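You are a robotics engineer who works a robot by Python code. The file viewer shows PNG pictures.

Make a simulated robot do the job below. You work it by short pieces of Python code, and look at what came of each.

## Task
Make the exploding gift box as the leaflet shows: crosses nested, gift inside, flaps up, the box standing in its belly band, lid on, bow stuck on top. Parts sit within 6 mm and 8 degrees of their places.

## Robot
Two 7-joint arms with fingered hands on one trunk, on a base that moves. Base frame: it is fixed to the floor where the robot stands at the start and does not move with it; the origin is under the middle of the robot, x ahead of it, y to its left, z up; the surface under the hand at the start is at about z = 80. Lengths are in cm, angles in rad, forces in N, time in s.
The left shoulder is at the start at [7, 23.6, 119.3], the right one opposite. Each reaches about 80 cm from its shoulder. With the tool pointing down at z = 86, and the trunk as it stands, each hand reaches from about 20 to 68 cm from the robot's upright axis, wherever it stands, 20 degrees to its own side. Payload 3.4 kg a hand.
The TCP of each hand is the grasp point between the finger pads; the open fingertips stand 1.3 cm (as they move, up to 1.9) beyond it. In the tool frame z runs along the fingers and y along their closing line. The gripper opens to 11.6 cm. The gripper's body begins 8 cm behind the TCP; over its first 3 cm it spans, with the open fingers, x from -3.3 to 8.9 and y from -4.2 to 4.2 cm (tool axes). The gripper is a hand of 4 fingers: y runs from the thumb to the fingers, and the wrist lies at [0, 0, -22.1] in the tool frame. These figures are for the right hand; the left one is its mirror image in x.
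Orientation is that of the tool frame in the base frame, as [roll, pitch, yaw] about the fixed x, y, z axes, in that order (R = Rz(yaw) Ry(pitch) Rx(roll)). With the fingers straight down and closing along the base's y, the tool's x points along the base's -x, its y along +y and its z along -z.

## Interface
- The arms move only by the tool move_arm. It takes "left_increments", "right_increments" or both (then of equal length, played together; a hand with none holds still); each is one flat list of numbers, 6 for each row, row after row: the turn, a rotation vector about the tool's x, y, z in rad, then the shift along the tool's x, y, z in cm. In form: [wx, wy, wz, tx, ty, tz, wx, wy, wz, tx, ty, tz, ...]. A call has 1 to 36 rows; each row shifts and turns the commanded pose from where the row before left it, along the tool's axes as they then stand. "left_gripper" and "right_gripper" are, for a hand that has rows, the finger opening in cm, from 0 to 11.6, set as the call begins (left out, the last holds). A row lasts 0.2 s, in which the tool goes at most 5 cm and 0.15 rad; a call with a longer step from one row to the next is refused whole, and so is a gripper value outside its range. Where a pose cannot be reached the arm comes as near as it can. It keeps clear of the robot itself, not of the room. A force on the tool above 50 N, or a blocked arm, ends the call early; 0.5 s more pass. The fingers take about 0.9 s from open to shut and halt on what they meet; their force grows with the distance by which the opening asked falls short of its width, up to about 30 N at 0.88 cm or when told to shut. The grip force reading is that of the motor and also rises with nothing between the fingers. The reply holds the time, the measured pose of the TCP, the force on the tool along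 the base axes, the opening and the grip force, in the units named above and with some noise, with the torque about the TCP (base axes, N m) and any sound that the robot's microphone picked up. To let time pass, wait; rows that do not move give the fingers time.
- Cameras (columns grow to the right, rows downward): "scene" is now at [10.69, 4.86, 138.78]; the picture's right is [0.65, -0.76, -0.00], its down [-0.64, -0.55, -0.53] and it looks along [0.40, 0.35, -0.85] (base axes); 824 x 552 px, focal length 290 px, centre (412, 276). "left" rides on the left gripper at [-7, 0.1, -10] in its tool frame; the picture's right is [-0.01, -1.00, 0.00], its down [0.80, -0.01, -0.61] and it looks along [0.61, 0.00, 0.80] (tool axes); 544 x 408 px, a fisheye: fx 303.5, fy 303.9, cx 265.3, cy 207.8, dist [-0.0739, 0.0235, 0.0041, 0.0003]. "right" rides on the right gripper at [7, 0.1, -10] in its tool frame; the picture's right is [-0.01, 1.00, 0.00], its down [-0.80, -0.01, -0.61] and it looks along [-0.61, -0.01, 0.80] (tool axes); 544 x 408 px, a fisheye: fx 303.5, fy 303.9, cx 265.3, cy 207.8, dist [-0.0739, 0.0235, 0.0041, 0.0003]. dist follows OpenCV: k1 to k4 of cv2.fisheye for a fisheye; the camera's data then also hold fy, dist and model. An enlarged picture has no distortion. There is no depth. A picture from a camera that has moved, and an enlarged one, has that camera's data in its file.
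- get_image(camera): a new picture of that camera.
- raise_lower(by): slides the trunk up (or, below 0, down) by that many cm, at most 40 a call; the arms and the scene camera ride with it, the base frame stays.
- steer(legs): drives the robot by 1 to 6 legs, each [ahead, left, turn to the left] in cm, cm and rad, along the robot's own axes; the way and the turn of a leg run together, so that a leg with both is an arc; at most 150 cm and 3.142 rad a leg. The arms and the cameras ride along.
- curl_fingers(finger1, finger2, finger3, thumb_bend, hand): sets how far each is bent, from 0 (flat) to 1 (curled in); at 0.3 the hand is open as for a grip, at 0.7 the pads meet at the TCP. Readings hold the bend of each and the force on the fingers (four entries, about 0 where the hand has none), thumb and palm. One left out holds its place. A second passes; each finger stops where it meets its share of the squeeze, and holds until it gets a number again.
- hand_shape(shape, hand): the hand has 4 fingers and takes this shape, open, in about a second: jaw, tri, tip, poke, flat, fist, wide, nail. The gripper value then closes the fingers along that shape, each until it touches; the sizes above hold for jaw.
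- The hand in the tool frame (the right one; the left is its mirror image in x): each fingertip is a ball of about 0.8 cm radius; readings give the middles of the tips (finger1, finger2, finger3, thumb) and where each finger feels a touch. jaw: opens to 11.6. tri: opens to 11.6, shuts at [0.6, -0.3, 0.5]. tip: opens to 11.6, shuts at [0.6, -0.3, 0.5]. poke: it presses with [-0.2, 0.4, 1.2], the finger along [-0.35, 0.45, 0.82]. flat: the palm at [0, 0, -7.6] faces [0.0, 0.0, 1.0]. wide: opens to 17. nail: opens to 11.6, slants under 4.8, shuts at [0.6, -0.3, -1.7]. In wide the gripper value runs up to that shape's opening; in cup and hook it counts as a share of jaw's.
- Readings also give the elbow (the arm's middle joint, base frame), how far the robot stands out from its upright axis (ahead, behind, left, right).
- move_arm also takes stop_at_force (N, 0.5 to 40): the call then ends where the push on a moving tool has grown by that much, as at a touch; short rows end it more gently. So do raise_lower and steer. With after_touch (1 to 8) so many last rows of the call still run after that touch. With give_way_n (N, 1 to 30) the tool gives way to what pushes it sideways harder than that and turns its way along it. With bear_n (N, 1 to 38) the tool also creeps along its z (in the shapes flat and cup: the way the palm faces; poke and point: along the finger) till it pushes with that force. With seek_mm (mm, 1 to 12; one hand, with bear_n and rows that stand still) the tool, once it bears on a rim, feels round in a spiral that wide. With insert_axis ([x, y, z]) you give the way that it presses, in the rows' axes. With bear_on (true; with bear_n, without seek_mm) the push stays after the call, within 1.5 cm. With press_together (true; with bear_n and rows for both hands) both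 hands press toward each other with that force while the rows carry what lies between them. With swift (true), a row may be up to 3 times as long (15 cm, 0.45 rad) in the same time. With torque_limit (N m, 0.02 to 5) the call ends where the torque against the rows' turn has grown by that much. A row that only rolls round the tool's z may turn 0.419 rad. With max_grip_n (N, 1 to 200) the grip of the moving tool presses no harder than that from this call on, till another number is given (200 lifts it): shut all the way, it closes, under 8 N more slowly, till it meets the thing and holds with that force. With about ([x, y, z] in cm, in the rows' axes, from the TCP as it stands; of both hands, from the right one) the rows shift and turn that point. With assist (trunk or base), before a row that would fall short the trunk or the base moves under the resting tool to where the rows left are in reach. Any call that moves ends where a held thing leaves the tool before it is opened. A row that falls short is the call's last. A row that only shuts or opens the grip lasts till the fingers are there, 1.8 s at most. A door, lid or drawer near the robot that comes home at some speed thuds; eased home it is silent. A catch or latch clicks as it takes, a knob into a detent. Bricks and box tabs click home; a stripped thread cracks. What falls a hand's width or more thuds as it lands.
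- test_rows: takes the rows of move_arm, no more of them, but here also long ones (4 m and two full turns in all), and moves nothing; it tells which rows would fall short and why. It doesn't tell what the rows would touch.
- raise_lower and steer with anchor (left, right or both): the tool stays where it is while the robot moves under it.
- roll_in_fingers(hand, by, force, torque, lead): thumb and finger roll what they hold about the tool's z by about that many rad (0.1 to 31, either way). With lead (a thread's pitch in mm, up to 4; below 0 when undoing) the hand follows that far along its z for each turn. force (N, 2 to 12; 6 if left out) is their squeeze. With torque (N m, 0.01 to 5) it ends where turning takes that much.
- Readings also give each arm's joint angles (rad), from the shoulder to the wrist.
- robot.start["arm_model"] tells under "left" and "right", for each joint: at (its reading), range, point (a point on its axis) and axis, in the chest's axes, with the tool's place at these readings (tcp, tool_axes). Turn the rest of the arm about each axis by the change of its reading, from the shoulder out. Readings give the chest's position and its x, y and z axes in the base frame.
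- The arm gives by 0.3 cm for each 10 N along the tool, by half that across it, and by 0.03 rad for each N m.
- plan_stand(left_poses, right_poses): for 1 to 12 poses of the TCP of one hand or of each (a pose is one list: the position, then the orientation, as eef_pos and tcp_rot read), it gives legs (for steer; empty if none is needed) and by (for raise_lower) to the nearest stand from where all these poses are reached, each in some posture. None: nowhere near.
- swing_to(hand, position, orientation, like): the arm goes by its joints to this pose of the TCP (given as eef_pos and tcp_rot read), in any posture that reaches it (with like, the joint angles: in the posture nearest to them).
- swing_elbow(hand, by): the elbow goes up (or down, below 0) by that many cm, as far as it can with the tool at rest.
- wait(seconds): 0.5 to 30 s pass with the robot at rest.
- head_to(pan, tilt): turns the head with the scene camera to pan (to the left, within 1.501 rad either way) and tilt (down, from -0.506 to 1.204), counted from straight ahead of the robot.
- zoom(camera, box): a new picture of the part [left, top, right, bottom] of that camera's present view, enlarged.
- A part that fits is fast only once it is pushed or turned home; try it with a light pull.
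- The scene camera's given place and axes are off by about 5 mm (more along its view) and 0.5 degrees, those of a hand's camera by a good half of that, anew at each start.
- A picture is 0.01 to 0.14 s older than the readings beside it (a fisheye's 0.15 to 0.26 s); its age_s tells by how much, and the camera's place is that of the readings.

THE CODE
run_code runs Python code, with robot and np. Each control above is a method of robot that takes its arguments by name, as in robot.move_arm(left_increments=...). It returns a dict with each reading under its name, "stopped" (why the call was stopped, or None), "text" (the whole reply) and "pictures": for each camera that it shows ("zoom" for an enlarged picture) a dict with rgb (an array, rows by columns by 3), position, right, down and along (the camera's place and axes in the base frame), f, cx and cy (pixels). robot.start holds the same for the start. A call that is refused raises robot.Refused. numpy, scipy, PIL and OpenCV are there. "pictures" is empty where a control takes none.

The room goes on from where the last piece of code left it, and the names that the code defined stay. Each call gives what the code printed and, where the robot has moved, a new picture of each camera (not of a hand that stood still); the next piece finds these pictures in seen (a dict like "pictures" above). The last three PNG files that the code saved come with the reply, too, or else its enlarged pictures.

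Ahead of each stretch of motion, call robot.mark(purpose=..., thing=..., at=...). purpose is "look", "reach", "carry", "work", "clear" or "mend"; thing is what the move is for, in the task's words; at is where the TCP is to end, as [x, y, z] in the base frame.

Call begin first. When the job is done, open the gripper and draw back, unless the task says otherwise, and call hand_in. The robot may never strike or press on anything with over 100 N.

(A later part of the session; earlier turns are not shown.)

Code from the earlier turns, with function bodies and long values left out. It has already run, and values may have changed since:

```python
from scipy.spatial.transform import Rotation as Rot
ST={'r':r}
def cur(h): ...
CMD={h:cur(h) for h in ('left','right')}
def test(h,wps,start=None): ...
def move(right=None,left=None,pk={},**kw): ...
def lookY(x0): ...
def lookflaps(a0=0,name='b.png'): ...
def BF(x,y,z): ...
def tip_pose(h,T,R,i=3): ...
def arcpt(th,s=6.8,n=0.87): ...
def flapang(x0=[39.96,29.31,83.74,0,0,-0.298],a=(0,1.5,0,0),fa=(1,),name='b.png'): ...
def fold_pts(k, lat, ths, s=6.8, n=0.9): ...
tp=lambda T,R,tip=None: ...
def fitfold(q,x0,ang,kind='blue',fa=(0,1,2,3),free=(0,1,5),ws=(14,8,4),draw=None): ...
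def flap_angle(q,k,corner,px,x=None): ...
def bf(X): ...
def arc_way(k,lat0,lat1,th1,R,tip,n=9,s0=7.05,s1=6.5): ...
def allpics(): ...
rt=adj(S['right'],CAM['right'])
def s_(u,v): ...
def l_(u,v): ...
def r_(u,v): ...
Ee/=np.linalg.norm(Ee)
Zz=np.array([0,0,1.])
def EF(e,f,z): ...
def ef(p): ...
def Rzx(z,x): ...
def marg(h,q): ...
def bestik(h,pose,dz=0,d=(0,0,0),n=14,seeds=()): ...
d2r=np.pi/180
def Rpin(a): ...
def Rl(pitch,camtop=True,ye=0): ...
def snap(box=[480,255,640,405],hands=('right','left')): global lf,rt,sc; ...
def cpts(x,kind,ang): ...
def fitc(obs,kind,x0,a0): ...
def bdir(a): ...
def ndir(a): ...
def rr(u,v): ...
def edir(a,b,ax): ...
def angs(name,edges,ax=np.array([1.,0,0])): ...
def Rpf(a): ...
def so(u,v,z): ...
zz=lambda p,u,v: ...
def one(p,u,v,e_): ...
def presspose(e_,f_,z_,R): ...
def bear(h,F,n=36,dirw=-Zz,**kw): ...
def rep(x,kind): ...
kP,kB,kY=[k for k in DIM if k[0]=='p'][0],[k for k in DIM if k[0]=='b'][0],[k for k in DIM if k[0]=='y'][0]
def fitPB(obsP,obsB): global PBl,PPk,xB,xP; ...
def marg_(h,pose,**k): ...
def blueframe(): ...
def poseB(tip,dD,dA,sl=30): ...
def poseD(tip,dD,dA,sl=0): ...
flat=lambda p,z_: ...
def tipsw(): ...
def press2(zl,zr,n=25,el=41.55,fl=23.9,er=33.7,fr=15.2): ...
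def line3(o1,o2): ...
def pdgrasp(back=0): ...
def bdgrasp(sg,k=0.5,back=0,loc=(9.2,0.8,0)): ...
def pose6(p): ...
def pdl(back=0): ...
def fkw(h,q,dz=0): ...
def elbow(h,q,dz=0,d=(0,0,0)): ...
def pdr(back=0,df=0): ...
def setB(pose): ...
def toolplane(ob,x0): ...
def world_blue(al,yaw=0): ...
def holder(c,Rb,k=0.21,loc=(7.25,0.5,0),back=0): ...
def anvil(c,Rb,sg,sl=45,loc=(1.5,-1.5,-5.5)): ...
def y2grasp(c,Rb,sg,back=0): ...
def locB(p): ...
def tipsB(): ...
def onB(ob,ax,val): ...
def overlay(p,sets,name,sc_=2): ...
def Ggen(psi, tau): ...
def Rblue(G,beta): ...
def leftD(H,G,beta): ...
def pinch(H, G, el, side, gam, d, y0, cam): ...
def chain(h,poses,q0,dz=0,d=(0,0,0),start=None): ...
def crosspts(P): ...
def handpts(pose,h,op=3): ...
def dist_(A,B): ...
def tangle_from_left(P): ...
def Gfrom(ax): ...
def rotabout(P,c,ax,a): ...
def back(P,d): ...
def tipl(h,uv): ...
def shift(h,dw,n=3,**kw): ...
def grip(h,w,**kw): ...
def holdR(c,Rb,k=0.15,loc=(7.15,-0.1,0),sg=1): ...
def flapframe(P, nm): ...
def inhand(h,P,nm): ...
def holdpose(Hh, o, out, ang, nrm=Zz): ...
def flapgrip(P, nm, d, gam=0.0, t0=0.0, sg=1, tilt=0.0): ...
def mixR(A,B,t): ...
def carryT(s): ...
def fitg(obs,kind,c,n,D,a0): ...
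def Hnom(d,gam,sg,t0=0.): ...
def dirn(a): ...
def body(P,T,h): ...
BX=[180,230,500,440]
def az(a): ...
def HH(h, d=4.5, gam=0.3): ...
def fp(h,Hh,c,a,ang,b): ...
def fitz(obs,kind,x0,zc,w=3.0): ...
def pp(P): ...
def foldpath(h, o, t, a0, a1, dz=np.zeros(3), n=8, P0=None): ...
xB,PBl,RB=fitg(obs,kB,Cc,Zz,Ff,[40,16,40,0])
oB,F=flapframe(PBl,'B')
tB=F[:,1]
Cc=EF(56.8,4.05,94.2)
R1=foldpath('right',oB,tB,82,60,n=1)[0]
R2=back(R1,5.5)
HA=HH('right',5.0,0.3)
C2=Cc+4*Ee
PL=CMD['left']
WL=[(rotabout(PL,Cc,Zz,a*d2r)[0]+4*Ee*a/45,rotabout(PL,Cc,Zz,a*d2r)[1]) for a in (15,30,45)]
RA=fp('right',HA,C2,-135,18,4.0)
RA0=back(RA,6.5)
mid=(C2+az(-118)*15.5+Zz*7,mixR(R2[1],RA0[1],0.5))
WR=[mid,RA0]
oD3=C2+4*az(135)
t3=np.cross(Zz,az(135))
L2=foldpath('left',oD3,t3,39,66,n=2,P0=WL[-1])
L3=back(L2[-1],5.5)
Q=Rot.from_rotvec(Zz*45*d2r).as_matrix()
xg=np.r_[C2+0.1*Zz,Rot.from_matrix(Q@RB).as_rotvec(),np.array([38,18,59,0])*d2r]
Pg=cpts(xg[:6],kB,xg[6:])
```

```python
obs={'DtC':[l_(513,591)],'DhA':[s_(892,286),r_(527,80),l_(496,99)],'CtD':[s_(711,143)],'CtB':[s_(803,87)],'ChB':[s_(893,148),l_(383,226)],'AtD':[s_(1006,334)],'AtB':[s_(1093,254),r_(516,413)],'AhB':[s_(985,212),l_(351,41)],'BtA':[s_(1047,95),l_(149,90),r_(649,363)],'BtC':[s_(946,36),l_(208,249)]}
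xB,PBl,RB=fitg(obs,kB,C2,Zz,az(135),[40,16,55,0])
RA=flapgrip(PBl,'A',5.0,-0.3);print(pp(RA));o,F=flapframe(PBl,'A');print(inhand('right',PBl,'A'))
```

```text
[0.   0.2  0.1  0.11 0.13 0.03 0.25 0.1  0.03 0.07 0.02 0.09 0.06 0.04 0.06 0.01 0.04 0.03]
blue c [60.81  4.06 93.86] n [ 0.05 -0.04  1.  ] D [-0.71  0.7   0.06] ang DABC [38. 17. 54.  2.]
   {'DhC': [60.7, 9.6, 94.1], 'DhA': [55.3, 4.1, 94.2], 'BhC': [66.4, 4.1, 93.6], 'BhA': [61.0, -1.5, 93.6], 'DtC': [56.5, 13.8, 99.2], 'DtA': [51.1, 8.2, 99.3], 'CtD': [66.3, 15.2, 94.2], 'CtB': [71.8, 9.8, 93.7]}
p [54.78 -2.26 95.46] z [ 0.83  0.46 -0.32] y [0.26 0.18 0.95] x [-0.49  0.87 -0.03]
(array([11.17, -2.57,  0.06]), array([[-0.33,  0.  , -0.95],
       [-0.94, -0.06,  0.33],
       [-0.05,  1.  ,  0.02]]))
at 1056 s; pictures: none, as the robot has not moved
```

```python
robot.mark(purpose='reach',thing='blue cross (third flap)',at=list(map(float,RA[0])))
move(right=[RA],pk=dict(step=2.5))
r=grip('right',0,max_grip_n=14);print(r['right_fingertips'],r['left_force'])
oD,F=flapframe(PBl,'D');tD=F[:,1]
W=foldpath('left',oD,tD,38,68,n=3)
robot.mark(purpose='work',thing='blue cross: leave the left flap raised',at=list(map(float,W[-1][0])))
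r=move(left=W,pk=dict(blend=0.3,rstep=0.13));print(r['right_force'])
grip('left',3.5)
S=snap(BX)
```

```text
t 1057.3 stopped None
right pos [52.26, 15.46, 95.47] rot [1.893, 0.033, 2.409] F [0.1, -0.6, -0.3] T [-0.01, -0.02, -0.04] w 3.53 gf 0.0 ff [0.1, 0.0, 0.1, 0.1, 0.1, 0.1]
   tips [[1.84, 2.46, 0.38], [-1.89, 2.56, 0.47], [-1.85, -2.56, 0.52], [1.91, -2.65, 0.47]] q [-0.059, 0.524, -0.557, 2.119, 0.04, -0.541, 0.351] elbow [21.31, -25.55, 99.62]
  + left_touch : [[-1.88, 0.22, 0.25], [1.78, 0.22, 0.36], [1.97, 0.08, 0.35], [-1.87, 0.22, 0.29]]
  + right joints allow a turn about the tool's z of : [1.92, -5.236]
right w 0.0 [11.3, 10.8, 10.4, 0.1, 11.8, 0.0] F [0.0, 0.4, -0.4] None
[[1.92, 0.66, 0.39], [-1.91, 0.49, 0.43], [-1.93, -0.7, 0.41], [1.92, -0.57, 0.38]] [-1.1, -1.0, 0.1]
t 1061.4 stopped None
left pos [50.8, 26.15, 98.92] rot [2.824, -0.28, 1.203] F [0.1, -1.7, 0.4] T [-0.08, 0.0, 0.04] w 0.02 gf 13.6 ff [14.2, 9.7, 10.8, 0.0, 12.3, 0.1]
   tips [[-1.88, 0.87, 0.3], [1.91, 0.81, 0.35], [1.99, -0.42, 0.36], [-1.84, -0.35, 0.27]] q [1.038, 0.375, -1.15, 1.792, 0.709, -1.714, 0.442] elbow [22.57, 45.72, 111.79]
  + left_touch : [[-1.84, 0.33, 0.42], [1.79, 0.19, 0.28], [1.91, 0.09, 0.23], [-1.92, 0.24, 0.35]]
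  + right_touch : [[1.9, 0.07, 0.43], [-1.79, -0.01, 0.44], [-1.81, -0.09, 0.4], [1.92, 0.04, 0.46]]
  + left joints allow a turn about the tool's z of : [3.665, -3.142]
[0.1, 1.3, 0.5]
left w 3.59 [0.0, 0.0, 0.0, 0.0, 0.0, 0.0] F [0.3, 1.3, 0.3] None
at 1063 s; pictures: scene, right, left, scene.png, right.png, left.png
```

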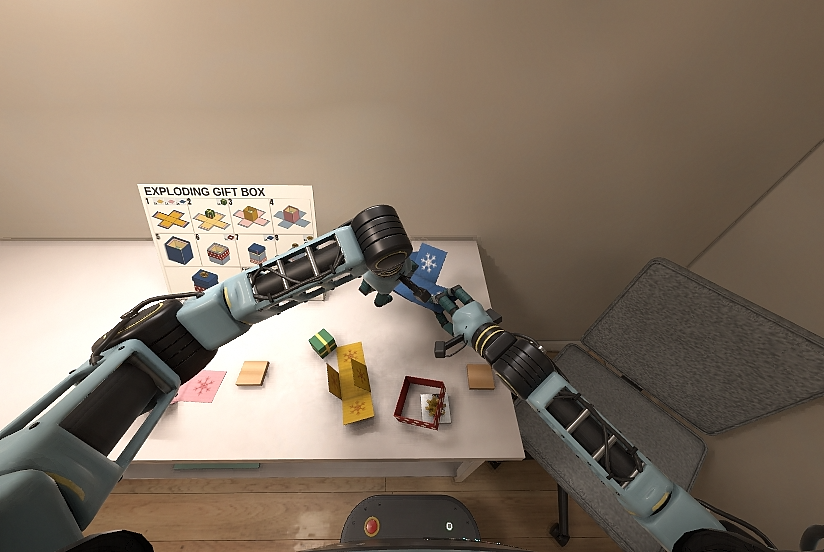

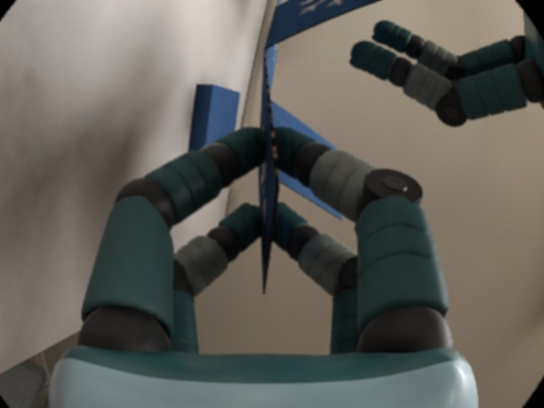

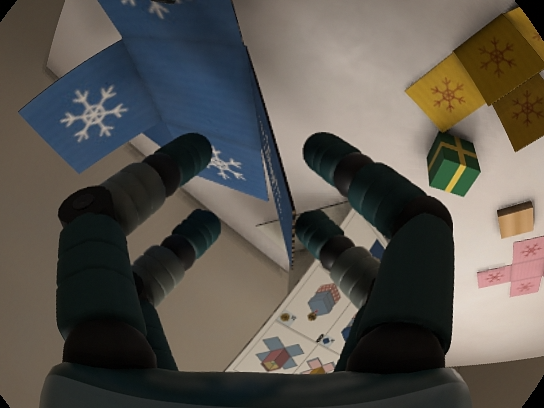

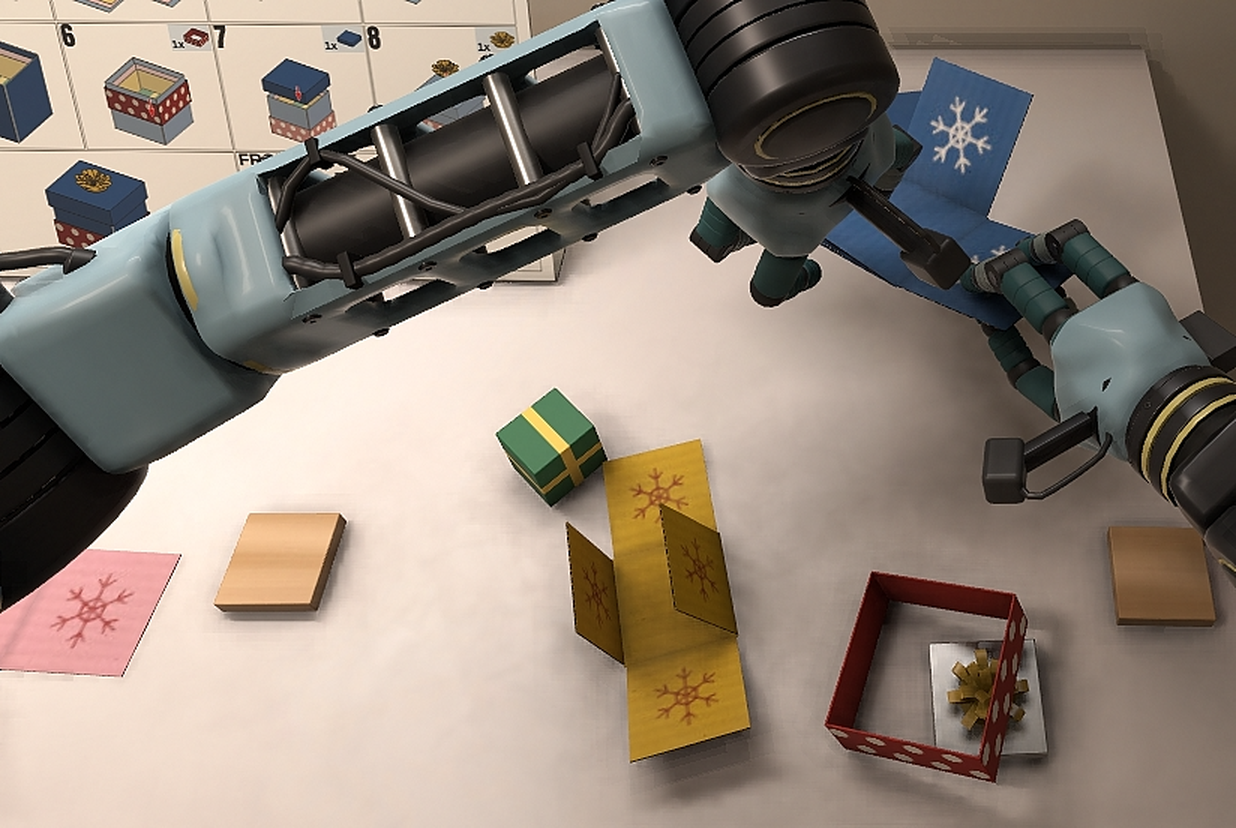

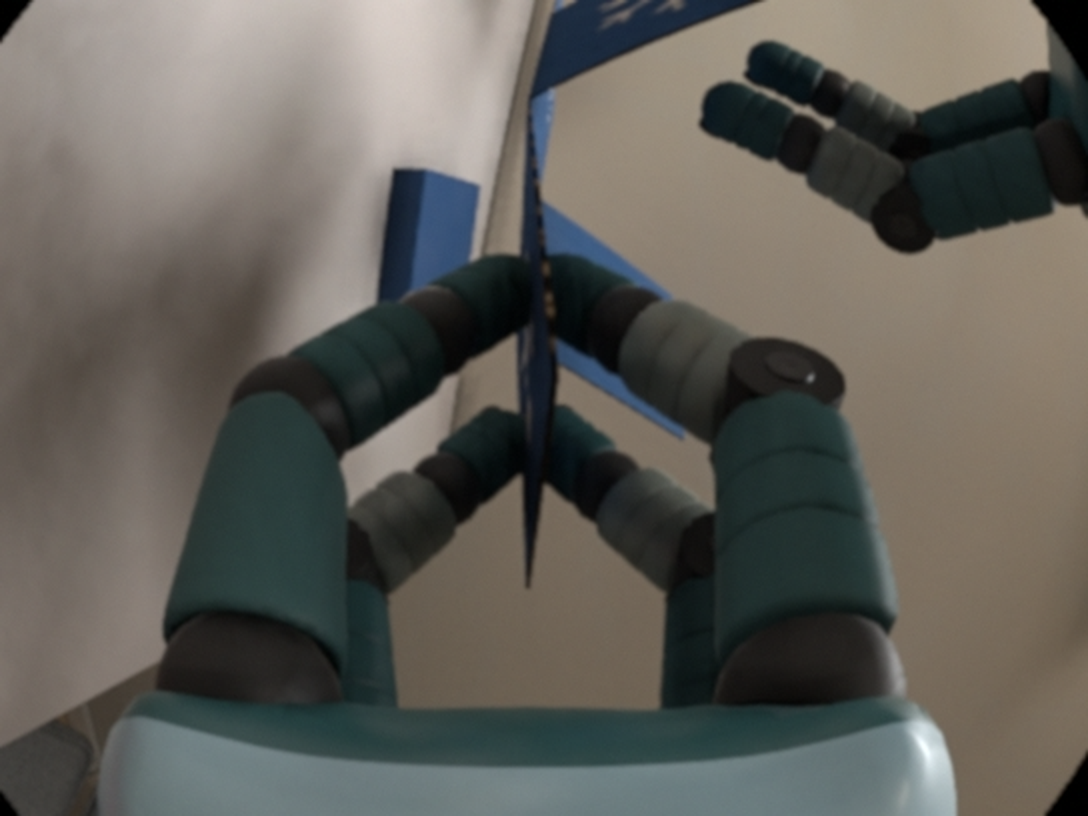

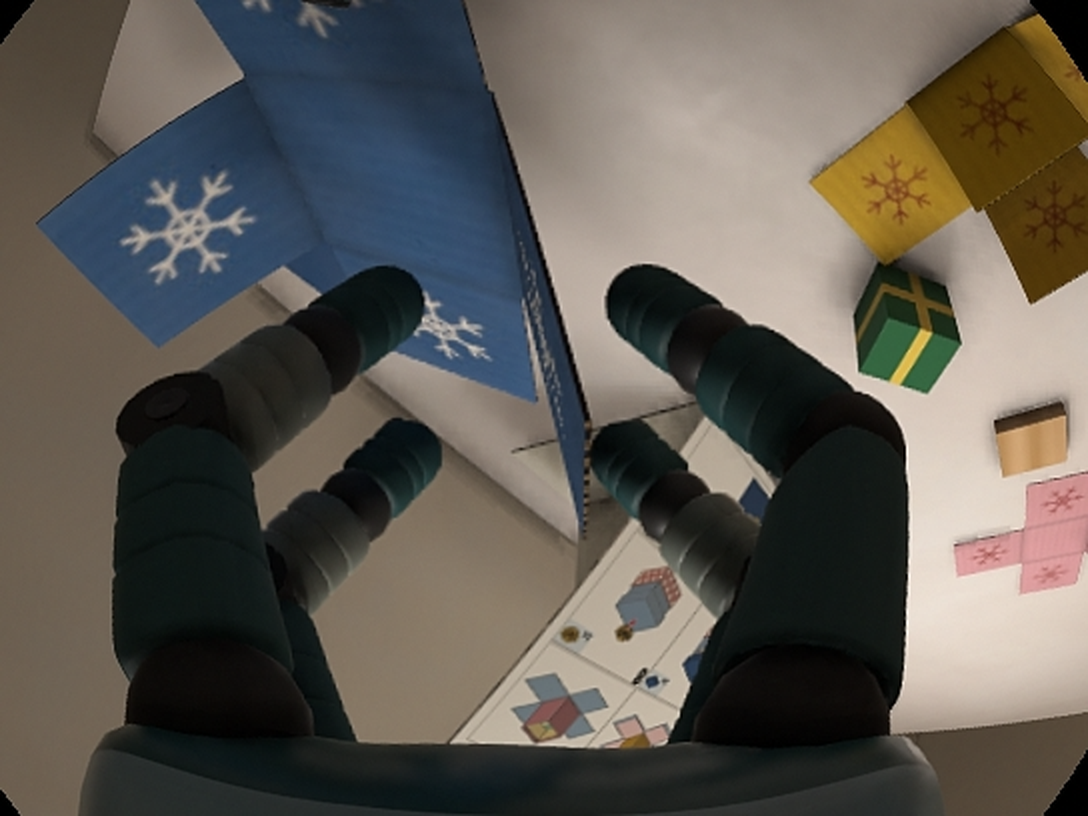

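```python
L2=back(CMD['left'],5.5)
robot.mark(purpose='clear',thing='blue cross (left flap)',at=list(map(float,L2[0])))
move(left=[L2])
Cc=EF(57,4,94.2)
RA1=fp('right',HA,Cc,-90,4,4.0)
HC=HH('left',5.0);LC=fp('left',HC,Cc,90,2,4.0);LC0=back(LC,7)
WL=[(Cc+az(108)*16+Zz*7,mixR(L2[1],LC0[1],0.5)),LC0]
WR=[fp('right',HA,(Cc+C2)/2,-112,11,4.0),RA1]
print(chain('right',WR,ST['r']['right_joint angles'],start=cur('right')));print(chain('left',WL+[LC],ST['r']['left_joint angles'],start=cur('left')))
robot.mark(purpose='reach',thing='blue cross (last flap)',at=list(map(float,LC0[0])))
move(right=WR,left=WL,left_gripper=4.0)
S=snap(BX)
```

```text
t 1063.8 stopped None
left pos [48.84, 25.43, 103.76] rot [2.826, -0.279, 1.201] F [-0.1, 0.3, 0.0] T [-0.01, 0.03, -0.02] w 3.56 gf 0.0 ff [0.1, 0.1, 0.1, 0.1, 0.0, 0.0]
   tips [[-1.91, 2.63, 0.53], [1.95, 2.5, 0.55], [1.86, -2.43, 0.38], [-1.92, -2.55, 0.4]] q [1.11, 0.372, -1.101, 1.887, 0.801, -1.845, 0.49] elbow [23.57, 45.84, 113.84]
  + right_touch : [[1.93, 0.02, 0.38], [-1.84, 0.02, 0.41], [-1.94, -0.07, 0.4], [1.97, 0.04, 0.41]]
  + left joints allow a turn about the tool's z of : [3.665, -2.618]
[(0.66, 0.0, [0.49, 0.98, -1.1, 1.86, 0.27, 0.13, 0.56]), (1.14, 0.0, [0.85, 0.85, -1.42, 1.35, 0.01, 0.8, 0.93])]
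[(0.27, 0.0, [0.62, 1.32, -0.9, 2.24, 1.29, -0.58, -0.11]), (0.53, 0.0, [0.16, 0.68, -0.35, 1.42, 2.33, -1.07, -1.77]), (0.62, 0.0, [0.26, 0.55, -0.46, 1.39, 2.24, -0.96, -1.73])]
t 1067.1 stopped None
right pos [55.17, 13.5, 94.42] rot [1.639, 0.015, -3.113] F [0.3, 0.3, -0.5] T [-0.03, -0.01, 0.02] w 0.0 gf 13.8 ff [12.7, 12.6, 12.4, 0.1, 13.1, 0.0]
   tips [[1.92, 0.66, 0.39], [-1.91, 0.49, 0.43], [-1.93, -0.7, 0.41], [1.92, -0.57, 0.38]] q [0.993, 0.86, -1.642, 1.372, 0.208, 0.806, 0.812] elbow [37.91, -26.81, 113.08]
left pos [45.69, 36.52, 94.7] rot [1.598, -0.01, 0.627] F [-0.2, 0.6, 0.3] T [-0.02, 0.05, 0.01] w 3.97 gf 0.0 ff [0.0, 0.0, 0.0, 0.0, 0.0, 0.0]
   tips [[-1.85, 2.75, 0.47], [1.87, 2.78, 0.52], [1.85, -2.73, 0.56], [-1.93, -2.84, 0.52]] q [0.19, 0.747, -0.452, 1.426, 2.457, -1.028, -1.834] elbow [3.24, 50.1, 103.84]
  + right_touch : [[1.95, 0.23, 0.38], [-1.8, 0.03, 0.33], [-1.88, -0.13, 0.37], [1.85, -0.02, 0.41]]
  + left joints allow a turn about the tool's z of : [1.396, -5.061]
  + right joints allow a turn about the tool's z of : [2.618, -4.363]
at 1067 s; pictures: scene, right, left, scene.png, right.png, left.png
```

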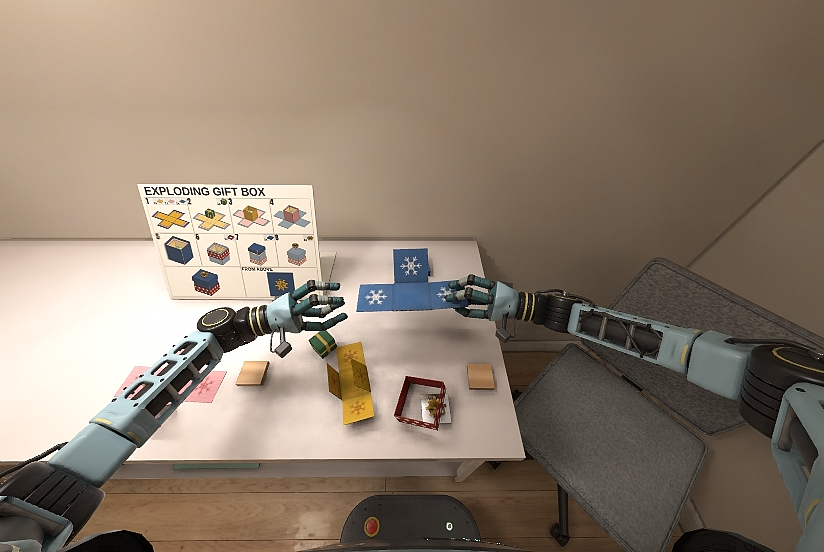

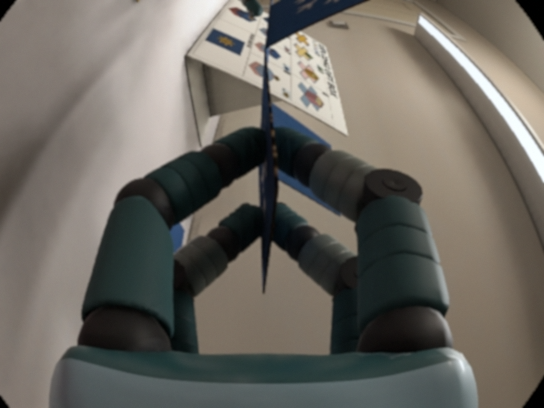

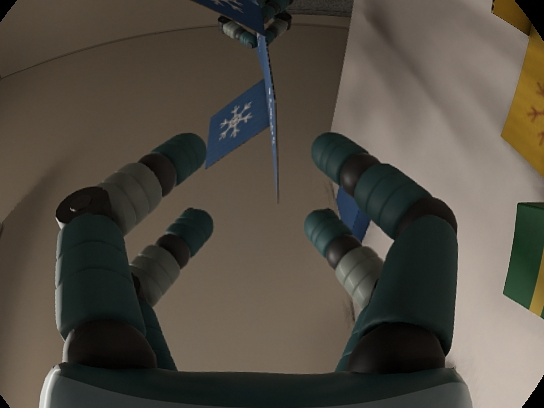

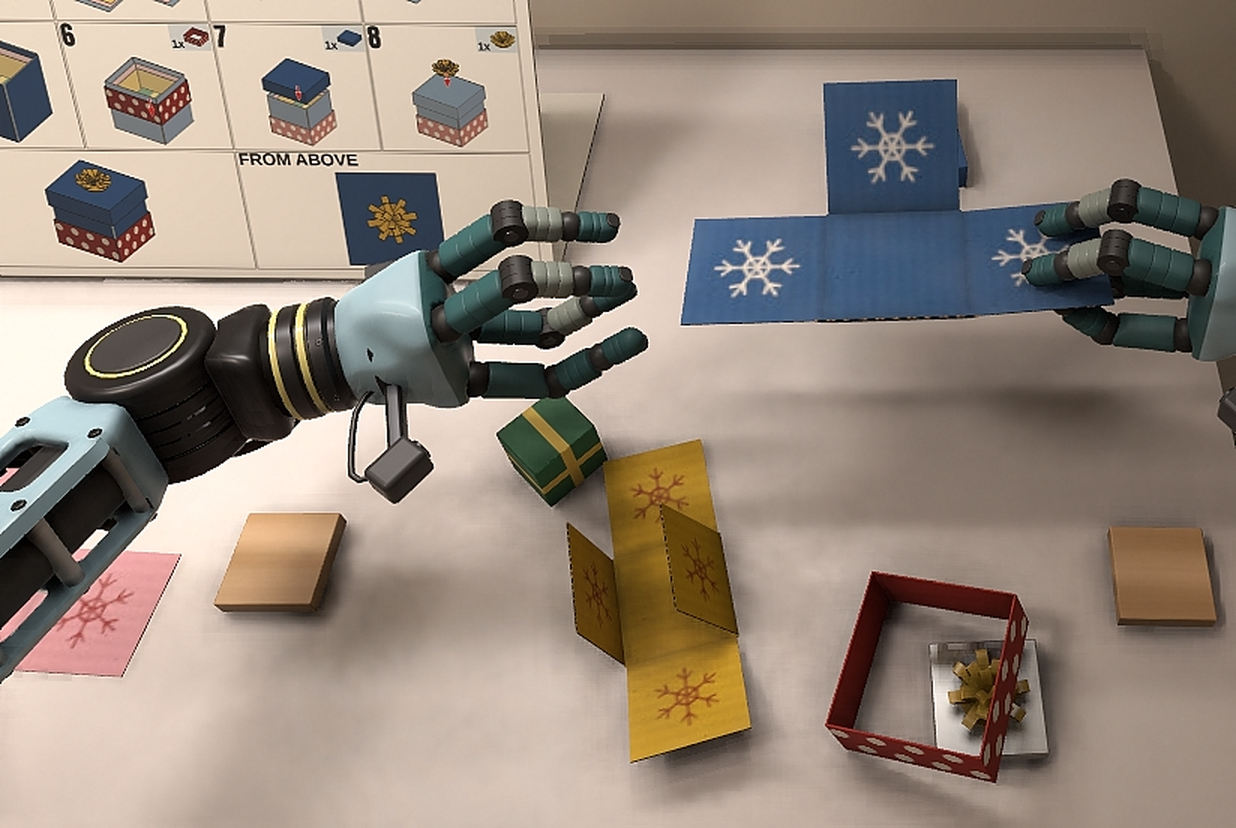

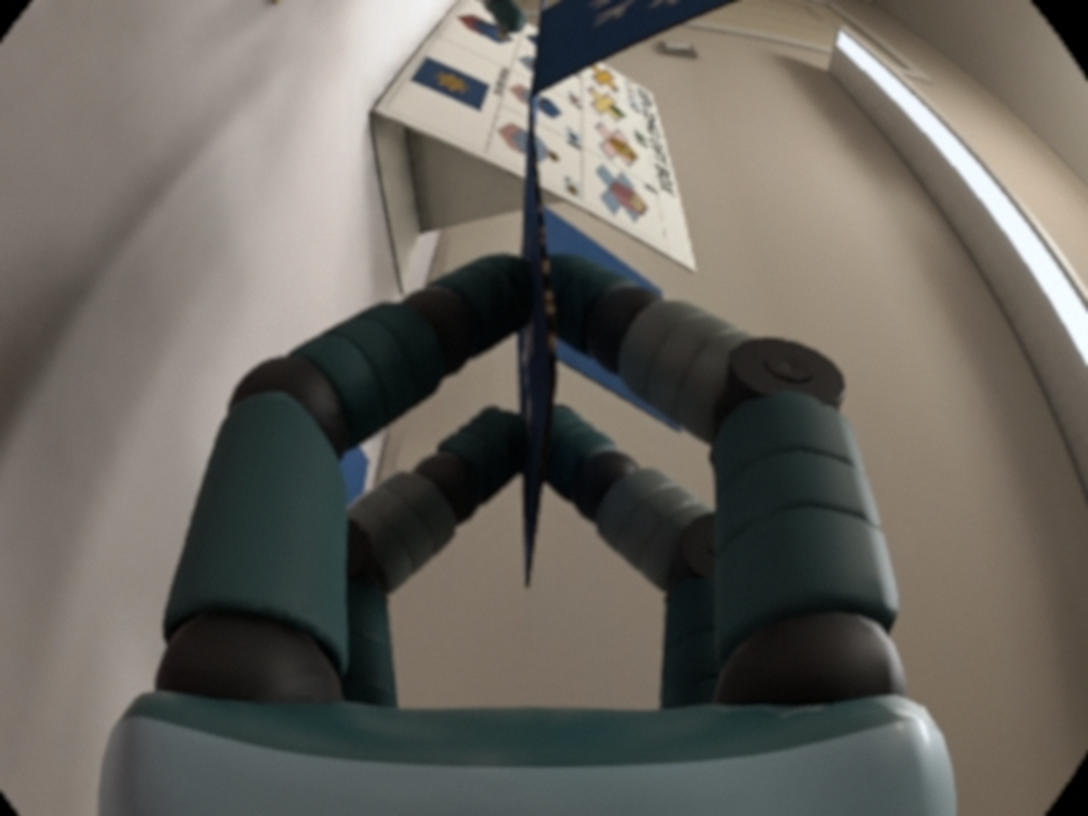

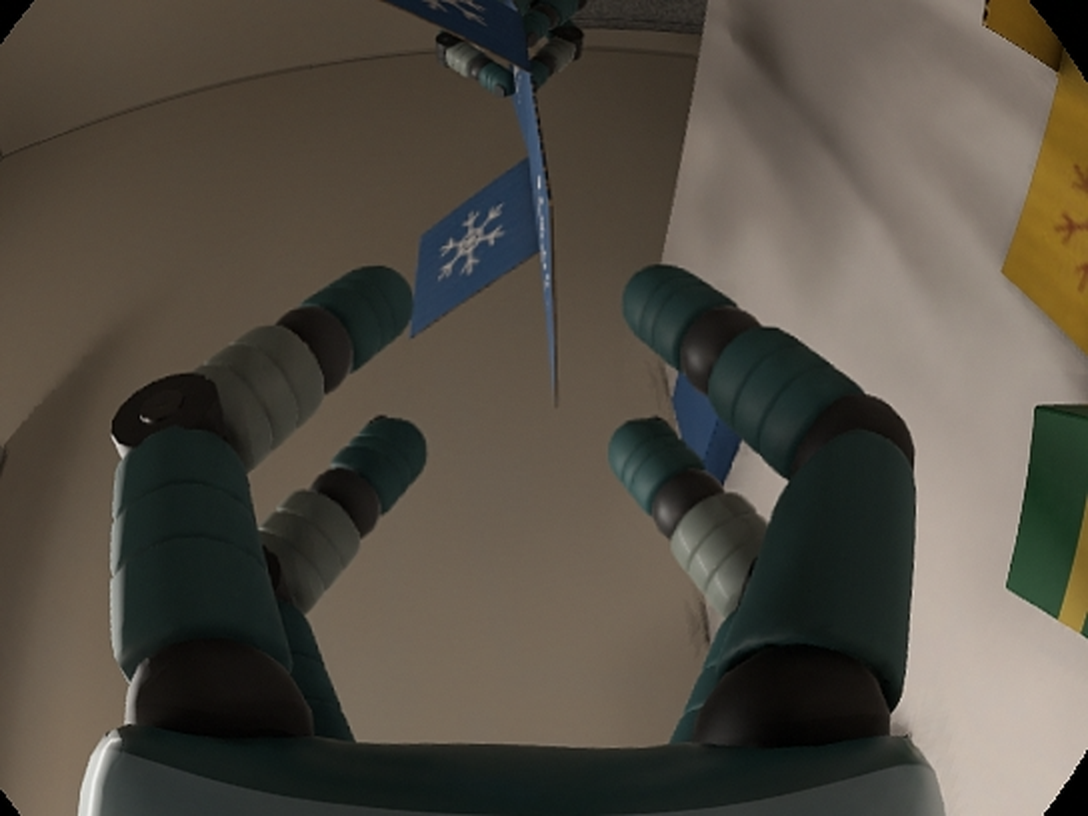

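```python
obs={'CtB':[s_(695,220),l_(556,407)],'CtD':[s_(681,324),l_(552,205)],'BtC':[s_(823,83),l_(411,338)],'BtA':[s_(957,79),l_(420,235),r_(683,432)],'BhC':[s_(829,214)],'BhA':[s_(959,210),l_(527,157)],'DtC':[s_(817,321)],'DtA':[s_(975,317)],'AtD':[s_(1114,304)],'AtB':[r_(528,587)],'AhD':[r_(532,95)]}
xB,PBl,RB=fitg(obs,kB,Cc,Zz,-Ee,[55,4,55,0])
oA,FA=flapframe(PBl,'A');oC,FC=flapframe(PBl,'C');print(ef(oA),ef(oC),inhand('right',PBl,'A'),inhand('left',PBl,'C'))
W=foldpath('right',oA,FA[:,1],5,110,n=8)
print(chain('right',W[1::2],ST['r']['right_joint angles'],start=cur('right')));test('right',W)
```

```text
[0.07 0.06 0.03 0.11 0.03 0.04 0.03 0.1  0.05 0.01 0.02 0.21 0.17 0.07 0.08 0.09 0.24]
blue c [56.83  4.08 94.08] n [0.05 0.03 1.  ] D [-1.    0.01  0.05] ang DABC [53.  4. 54.  0.]
   {'DhC': [52.9, 8.0, 94.2], 'DhA': [52.8, 0.2, 94.4], 'BhC': [60.8, 7.9, 93.8], 'BhA': [60.8, 0.2, 94.0], 'DtC': [48.5, 8.2, 100.6], 'DtA': [48.5, 0.4, 100.9], 'CtD': [53.0, 15.9, 94.0], 'CtB': [60.8, 15.8, 93.6]}
[56.81  0.09 94.2 ] [56.85  8.07 93.96] (array([ 4.96, -0.2 , -0.28]), array([[-0.29,  0.03, -0.96],
       [-0.96, -0.05,  0.29],
       [-0.04,  1.  ,  0.04]])) (array([11.87,  1.98,  0.94]), array([[ 0.3 , -0.05, -0.95],
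       [-0.95,  0.06, -0.3 ],
       [ 0.07,  1.  , -0.04]]))
[(0.47, 0.0, [1.57, 0.89, -2.09, 1.66, -0.14, 0.43, 1.25]), (0.3, 0.0, [1.92, 0.67, -2.27, 1.76, -1.07, 0.46, 2.33]), (0.3, 0.0, [2.04, 0.3, -2.27, 1.65, -1.3, 0.81, 2.69]), (0.3, 0.0, [1.98, -0.1, -2.27, 1.33, -1.29, 1.22, 2.7])]
every row is in reach
right fingertips at the last pose, as now bent (base frame): [[51.8, 19.7, 98.0], [55.1, 21.3, 98.8], [55.6, 20.2, 99.2], [52.2, 18.7, 98.4]]
at 1067 s; pictures: scene
```

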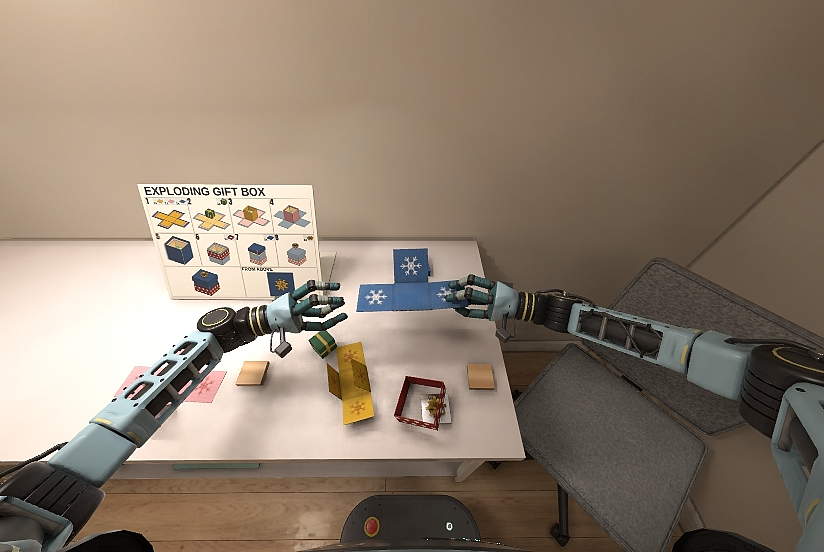

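```python
GL=flapgrip(PBl,'C',5.0,0.3);print(pp(GL))
robot.mark(purpose='reach',thing='blue cross (last flap)',at=list(map(float,GL[0])))
move(left=[GL],pk=dict(step=2.5))
r=grip('left',0,max_grip_n=14);tips=np.array(r['left_fingertips']);off=tips[:,1].mean();print('offset',off,r['right_force'])
oC2=oC+cur('left')[1][:,1]*off
W=foldpath('left',oC2,FC[:,1],-2,110,dz=(oA[2]-oC2[2])*Zz)
print(dist_(handpts(W[-1],'left',0),handpts(cur('right'),'right',0)))
robot.mark(purpose='work',thing='blue cross: crease the fourth flap',at=list(map(float,W[-1][0])))
r=move(left=W,pk=dict(blend=0.3,rstep=0.11),stop_at_force=12);print(r['right_force'])
S=snap(BX)
```

```text
p [56.87 13.06 93.83] z [ 0.29 -0.96  0.01] y [0.05 0.03 1.  ] x [ 0.96  0.29 -0.06]
t 1068.6 stopped None
left pos [49.63, 30.59, 93.78] rot [1.558, 0.053, 0.622] F [0.0, -0.7, -0.1] T [-0.03, 0.0, 0.0] w 3.97 gf 0.1 ff [0.0, 0.0, 0.0, 0.1, 0.1, 0.0]
   tips [[-1.85, 2.75, 0.47], [1.87, 2.78, 0.52], [1.85, -2.73, 0.56], [-1.93, -2.84, 0.52]] q [0.295, 0.585, -0.557, 1.342, 2.405, -0.955, -1.792] elbow [7.41, 47.16, 102.23]
  + right_touch : [[1.91, 0.01, 0.39], [-1.81, -0.05, 0.43], [-1.86, -0.04, 0.34], [1.91, 0.02, 0.4]]
  + left joints allow a turn about the tool's z of : [1.396, -4.887]
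left w 0.04 [13.5, 11.8, 13.0, 0.0, 12.0, 0.0] F [0.6, -1.3, 0.7] None
offset 0.060000000000000026 [0.0, 0.6, 0.1]
6.0826654638290085
t 1075.5 stopped None
left pos [51.88, 24.35, 98.93] rot [-2.778, -0.232, 0.216] F [1.3, -0.2, 0.1] T [-0.06, -0.06, 0.17] w 0.04 gf 14.1 ff [15.9, 11.5, 15.6, 0.0, 10.6, 0.0]
   tips [[-1.89, 0.65, 0.47], [1.92, 0.64, 0.4], [1.91, -0.46, 0.48], [-1.9, -0.55, 0.38]] q [1.408, 0.082, -1.525, 1.342, 1.051, -1.81, -0.396] elbow [28.31, 38.89, 119.94]
  + left_touch : [[-1.9, 0.07, 0.52], [1.91, 0.06, 0.46], [1.96, 0.06, 0.57], [-2.01, 0.0, 0.39]]
  + right_touch : [[1.86, 0.08, 0.45], [-1.84, -0.07, 0.43], [-1.94, -0.16, 0.33], [1.82, -0.03, 0.38]]
  + left joints allow a turn about the tool's z of : [2.618, -3.491]
[-1.3, 0.0, 0.2]
at 1075 s; pictures: scene, left, scene.png, right.png, left.png
```

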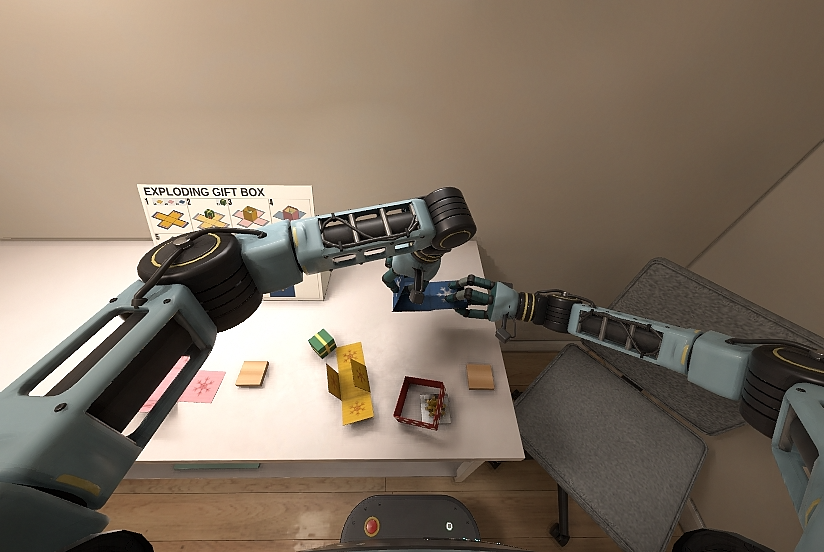

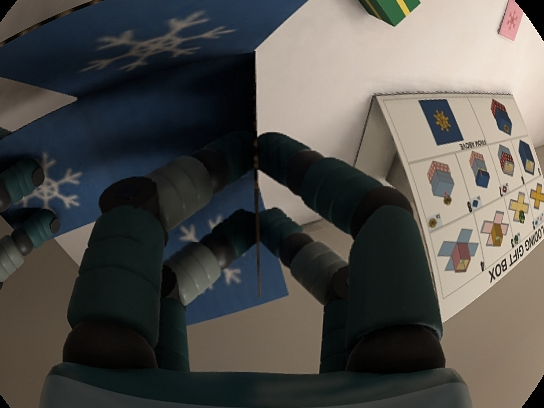

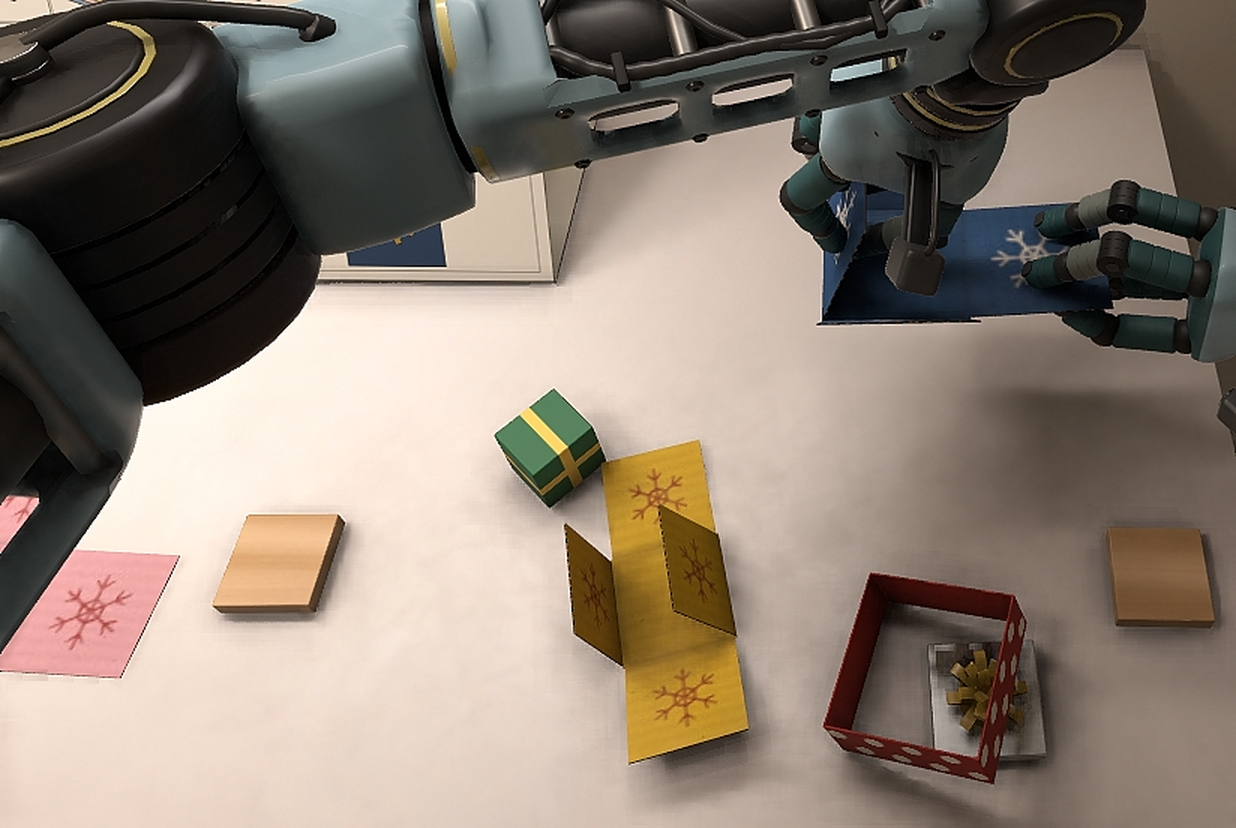

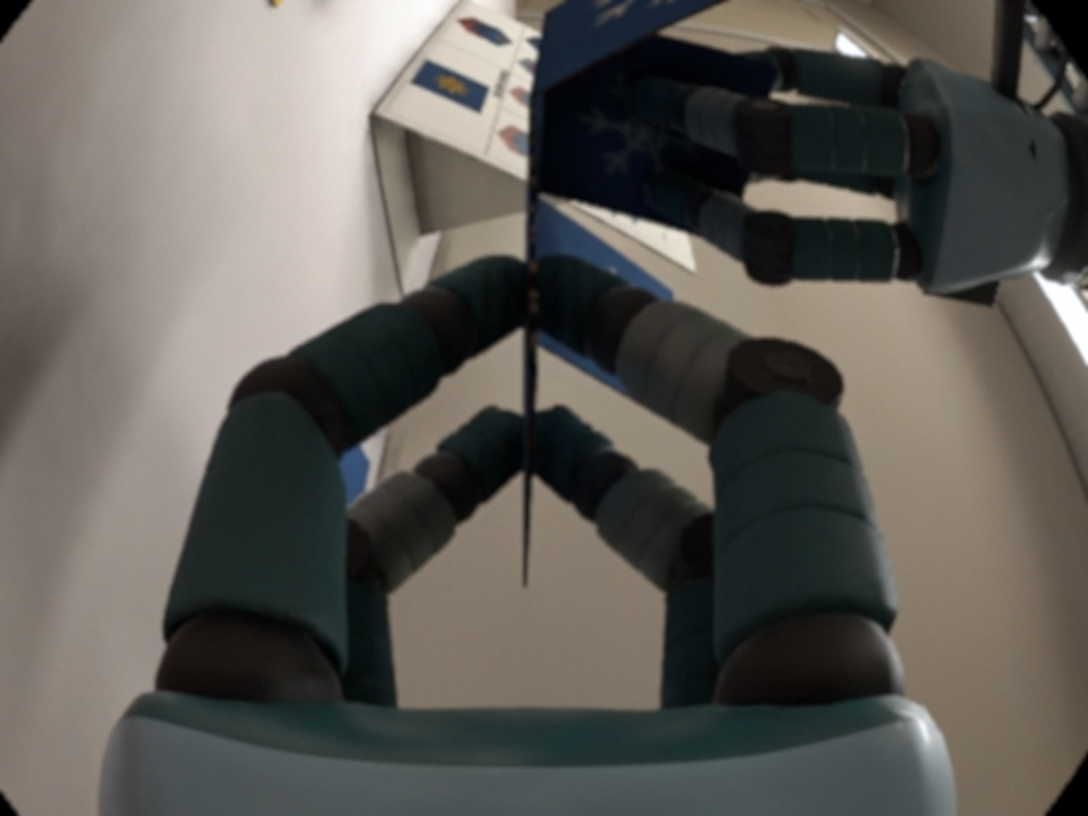

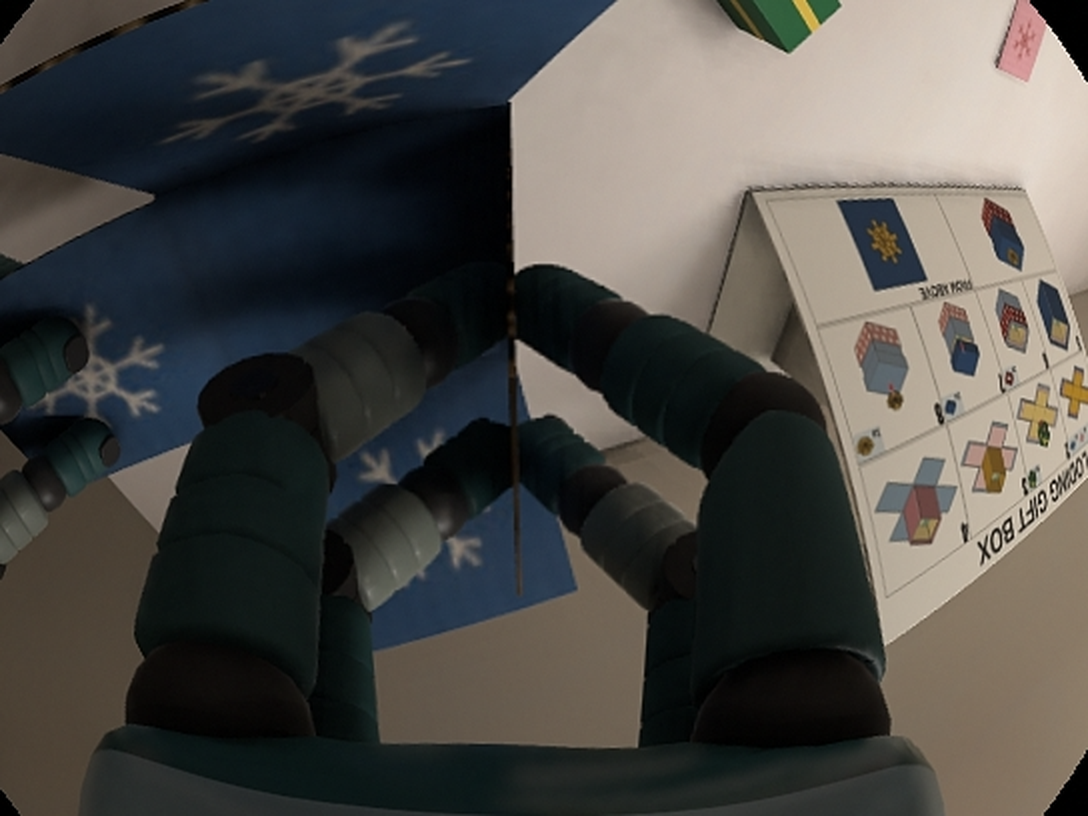

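```python
oC3=oC2+(oA[2]-oC2[2])*Zz
W=foldpath('left',oC3,FC[:,1],110,40)
robot.mark(purpose='work',thing='blue cross: ease the fourth flap back',at=list(map(float,W[-1][0])))
r=move(left=W,pk=dict(blend=0.3,rstep=0.13));print(r['right_force'])
oA2=oA.copy()
W=foldpath('right',oA2,FA[:,1],4,110,n=8)
print(dist_(handpts(W[-1],'right',0),handpts(cur('left'),'left',0)));test('right',W)
robot.mark(purpose='work',thing='blue cross: crease the third flap',at=list(map(float,W[-1][0])))
r=move(right=W,pk=dict(blend=0.3,rstep=0.11),stop_at_force=12);print(r['left_force'])
S=snap(BX)
```

```text
t 1078.9 stopped None
left pos [50.12, 29.55, 97.51] rot [2.264, -0.143, 0.551] F [-0.8, -0.2, 0.0] T [0.01, 0.06, 0.03] w 0.04 gf 14.2 ff [14.4, 12.5, 14.3, 0.0, 12.7, 0.0]
   tips [[-1.88, 0.54, 0.45], [1.92, 0.64, 0.4], [1.91, -0.46, 0.48], [-1.96, -0.64, 0.34]] q [0.822, 0.892, -1.037, 1.799, 1.581, -0.801, -0.798] elbow [11.13, 54.76, 112.32]
  + left_touch : [[-1.9, 0.05, 0.45], [1.84, 0.1, 0.44], [1.76, 0.04, 0.54], [-1.92, 0.02, 0.42]]
  + right_touch : [[1.87, -0.07, 0.38], [-1.83, -0.13, 0.29], [-1.88, -0.2, 0.37], [1.77, -0.08, 0.38]]
  + left joints allow a turn about the tool's z of : [2.094, -3.84]
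[-0.5, -0.5, 0.7]
3.057027469770483
every row is in reach
right fingertips at the last pose, as now bent (base frame): [[51.8, 19.7, 98.0], [55.1, 21.3, 98.8], [55.5, 20.3, 99.2], [52.3, 18.7, 98.4]]
t 1084.1 stopped None
right pos [53.44, 20.23, 99.0] rot [-2.788, 0.203, -2.672] F [-1.0, -0.6, -0.2] T [-0.01, 0.0, -0.01] w 0.0 gf 14.6 ff [12.3, 12.8, 13.3, 0.0, 12.1, 0.1]
   tips [[1.92, 0.66, 0.39], [-1.91, 0.34, 0.28], [-1.89, -0.68, 0.46], [1.93, -0.57, 0.43]] q [2.066, -0.173, -2.374, 1.347, -1.155, 1.147, 2.679] elbow [37.89, -0.05, 135.24]
  + left_touch : [[-1.75, 0.12, 0.52], [1.86, 0.07, 0.25], [1.8, -0.01, 0.48], [-2.04, 0.03, 0.36]]
  + right_touch : [[1.86, 0.13, 0.42], [-1.8, -0.11, 0.48], [-1.85, -0.21, 0.45], [1.92, -0.01, 0.39]]
  + right joints allow a turn about the tool's z of : [0.349, -5.585]
[1.3, -0.1, 0.0]
at 1084 s; pictures: scene, right, left, scene.png, right.png, left.png
```

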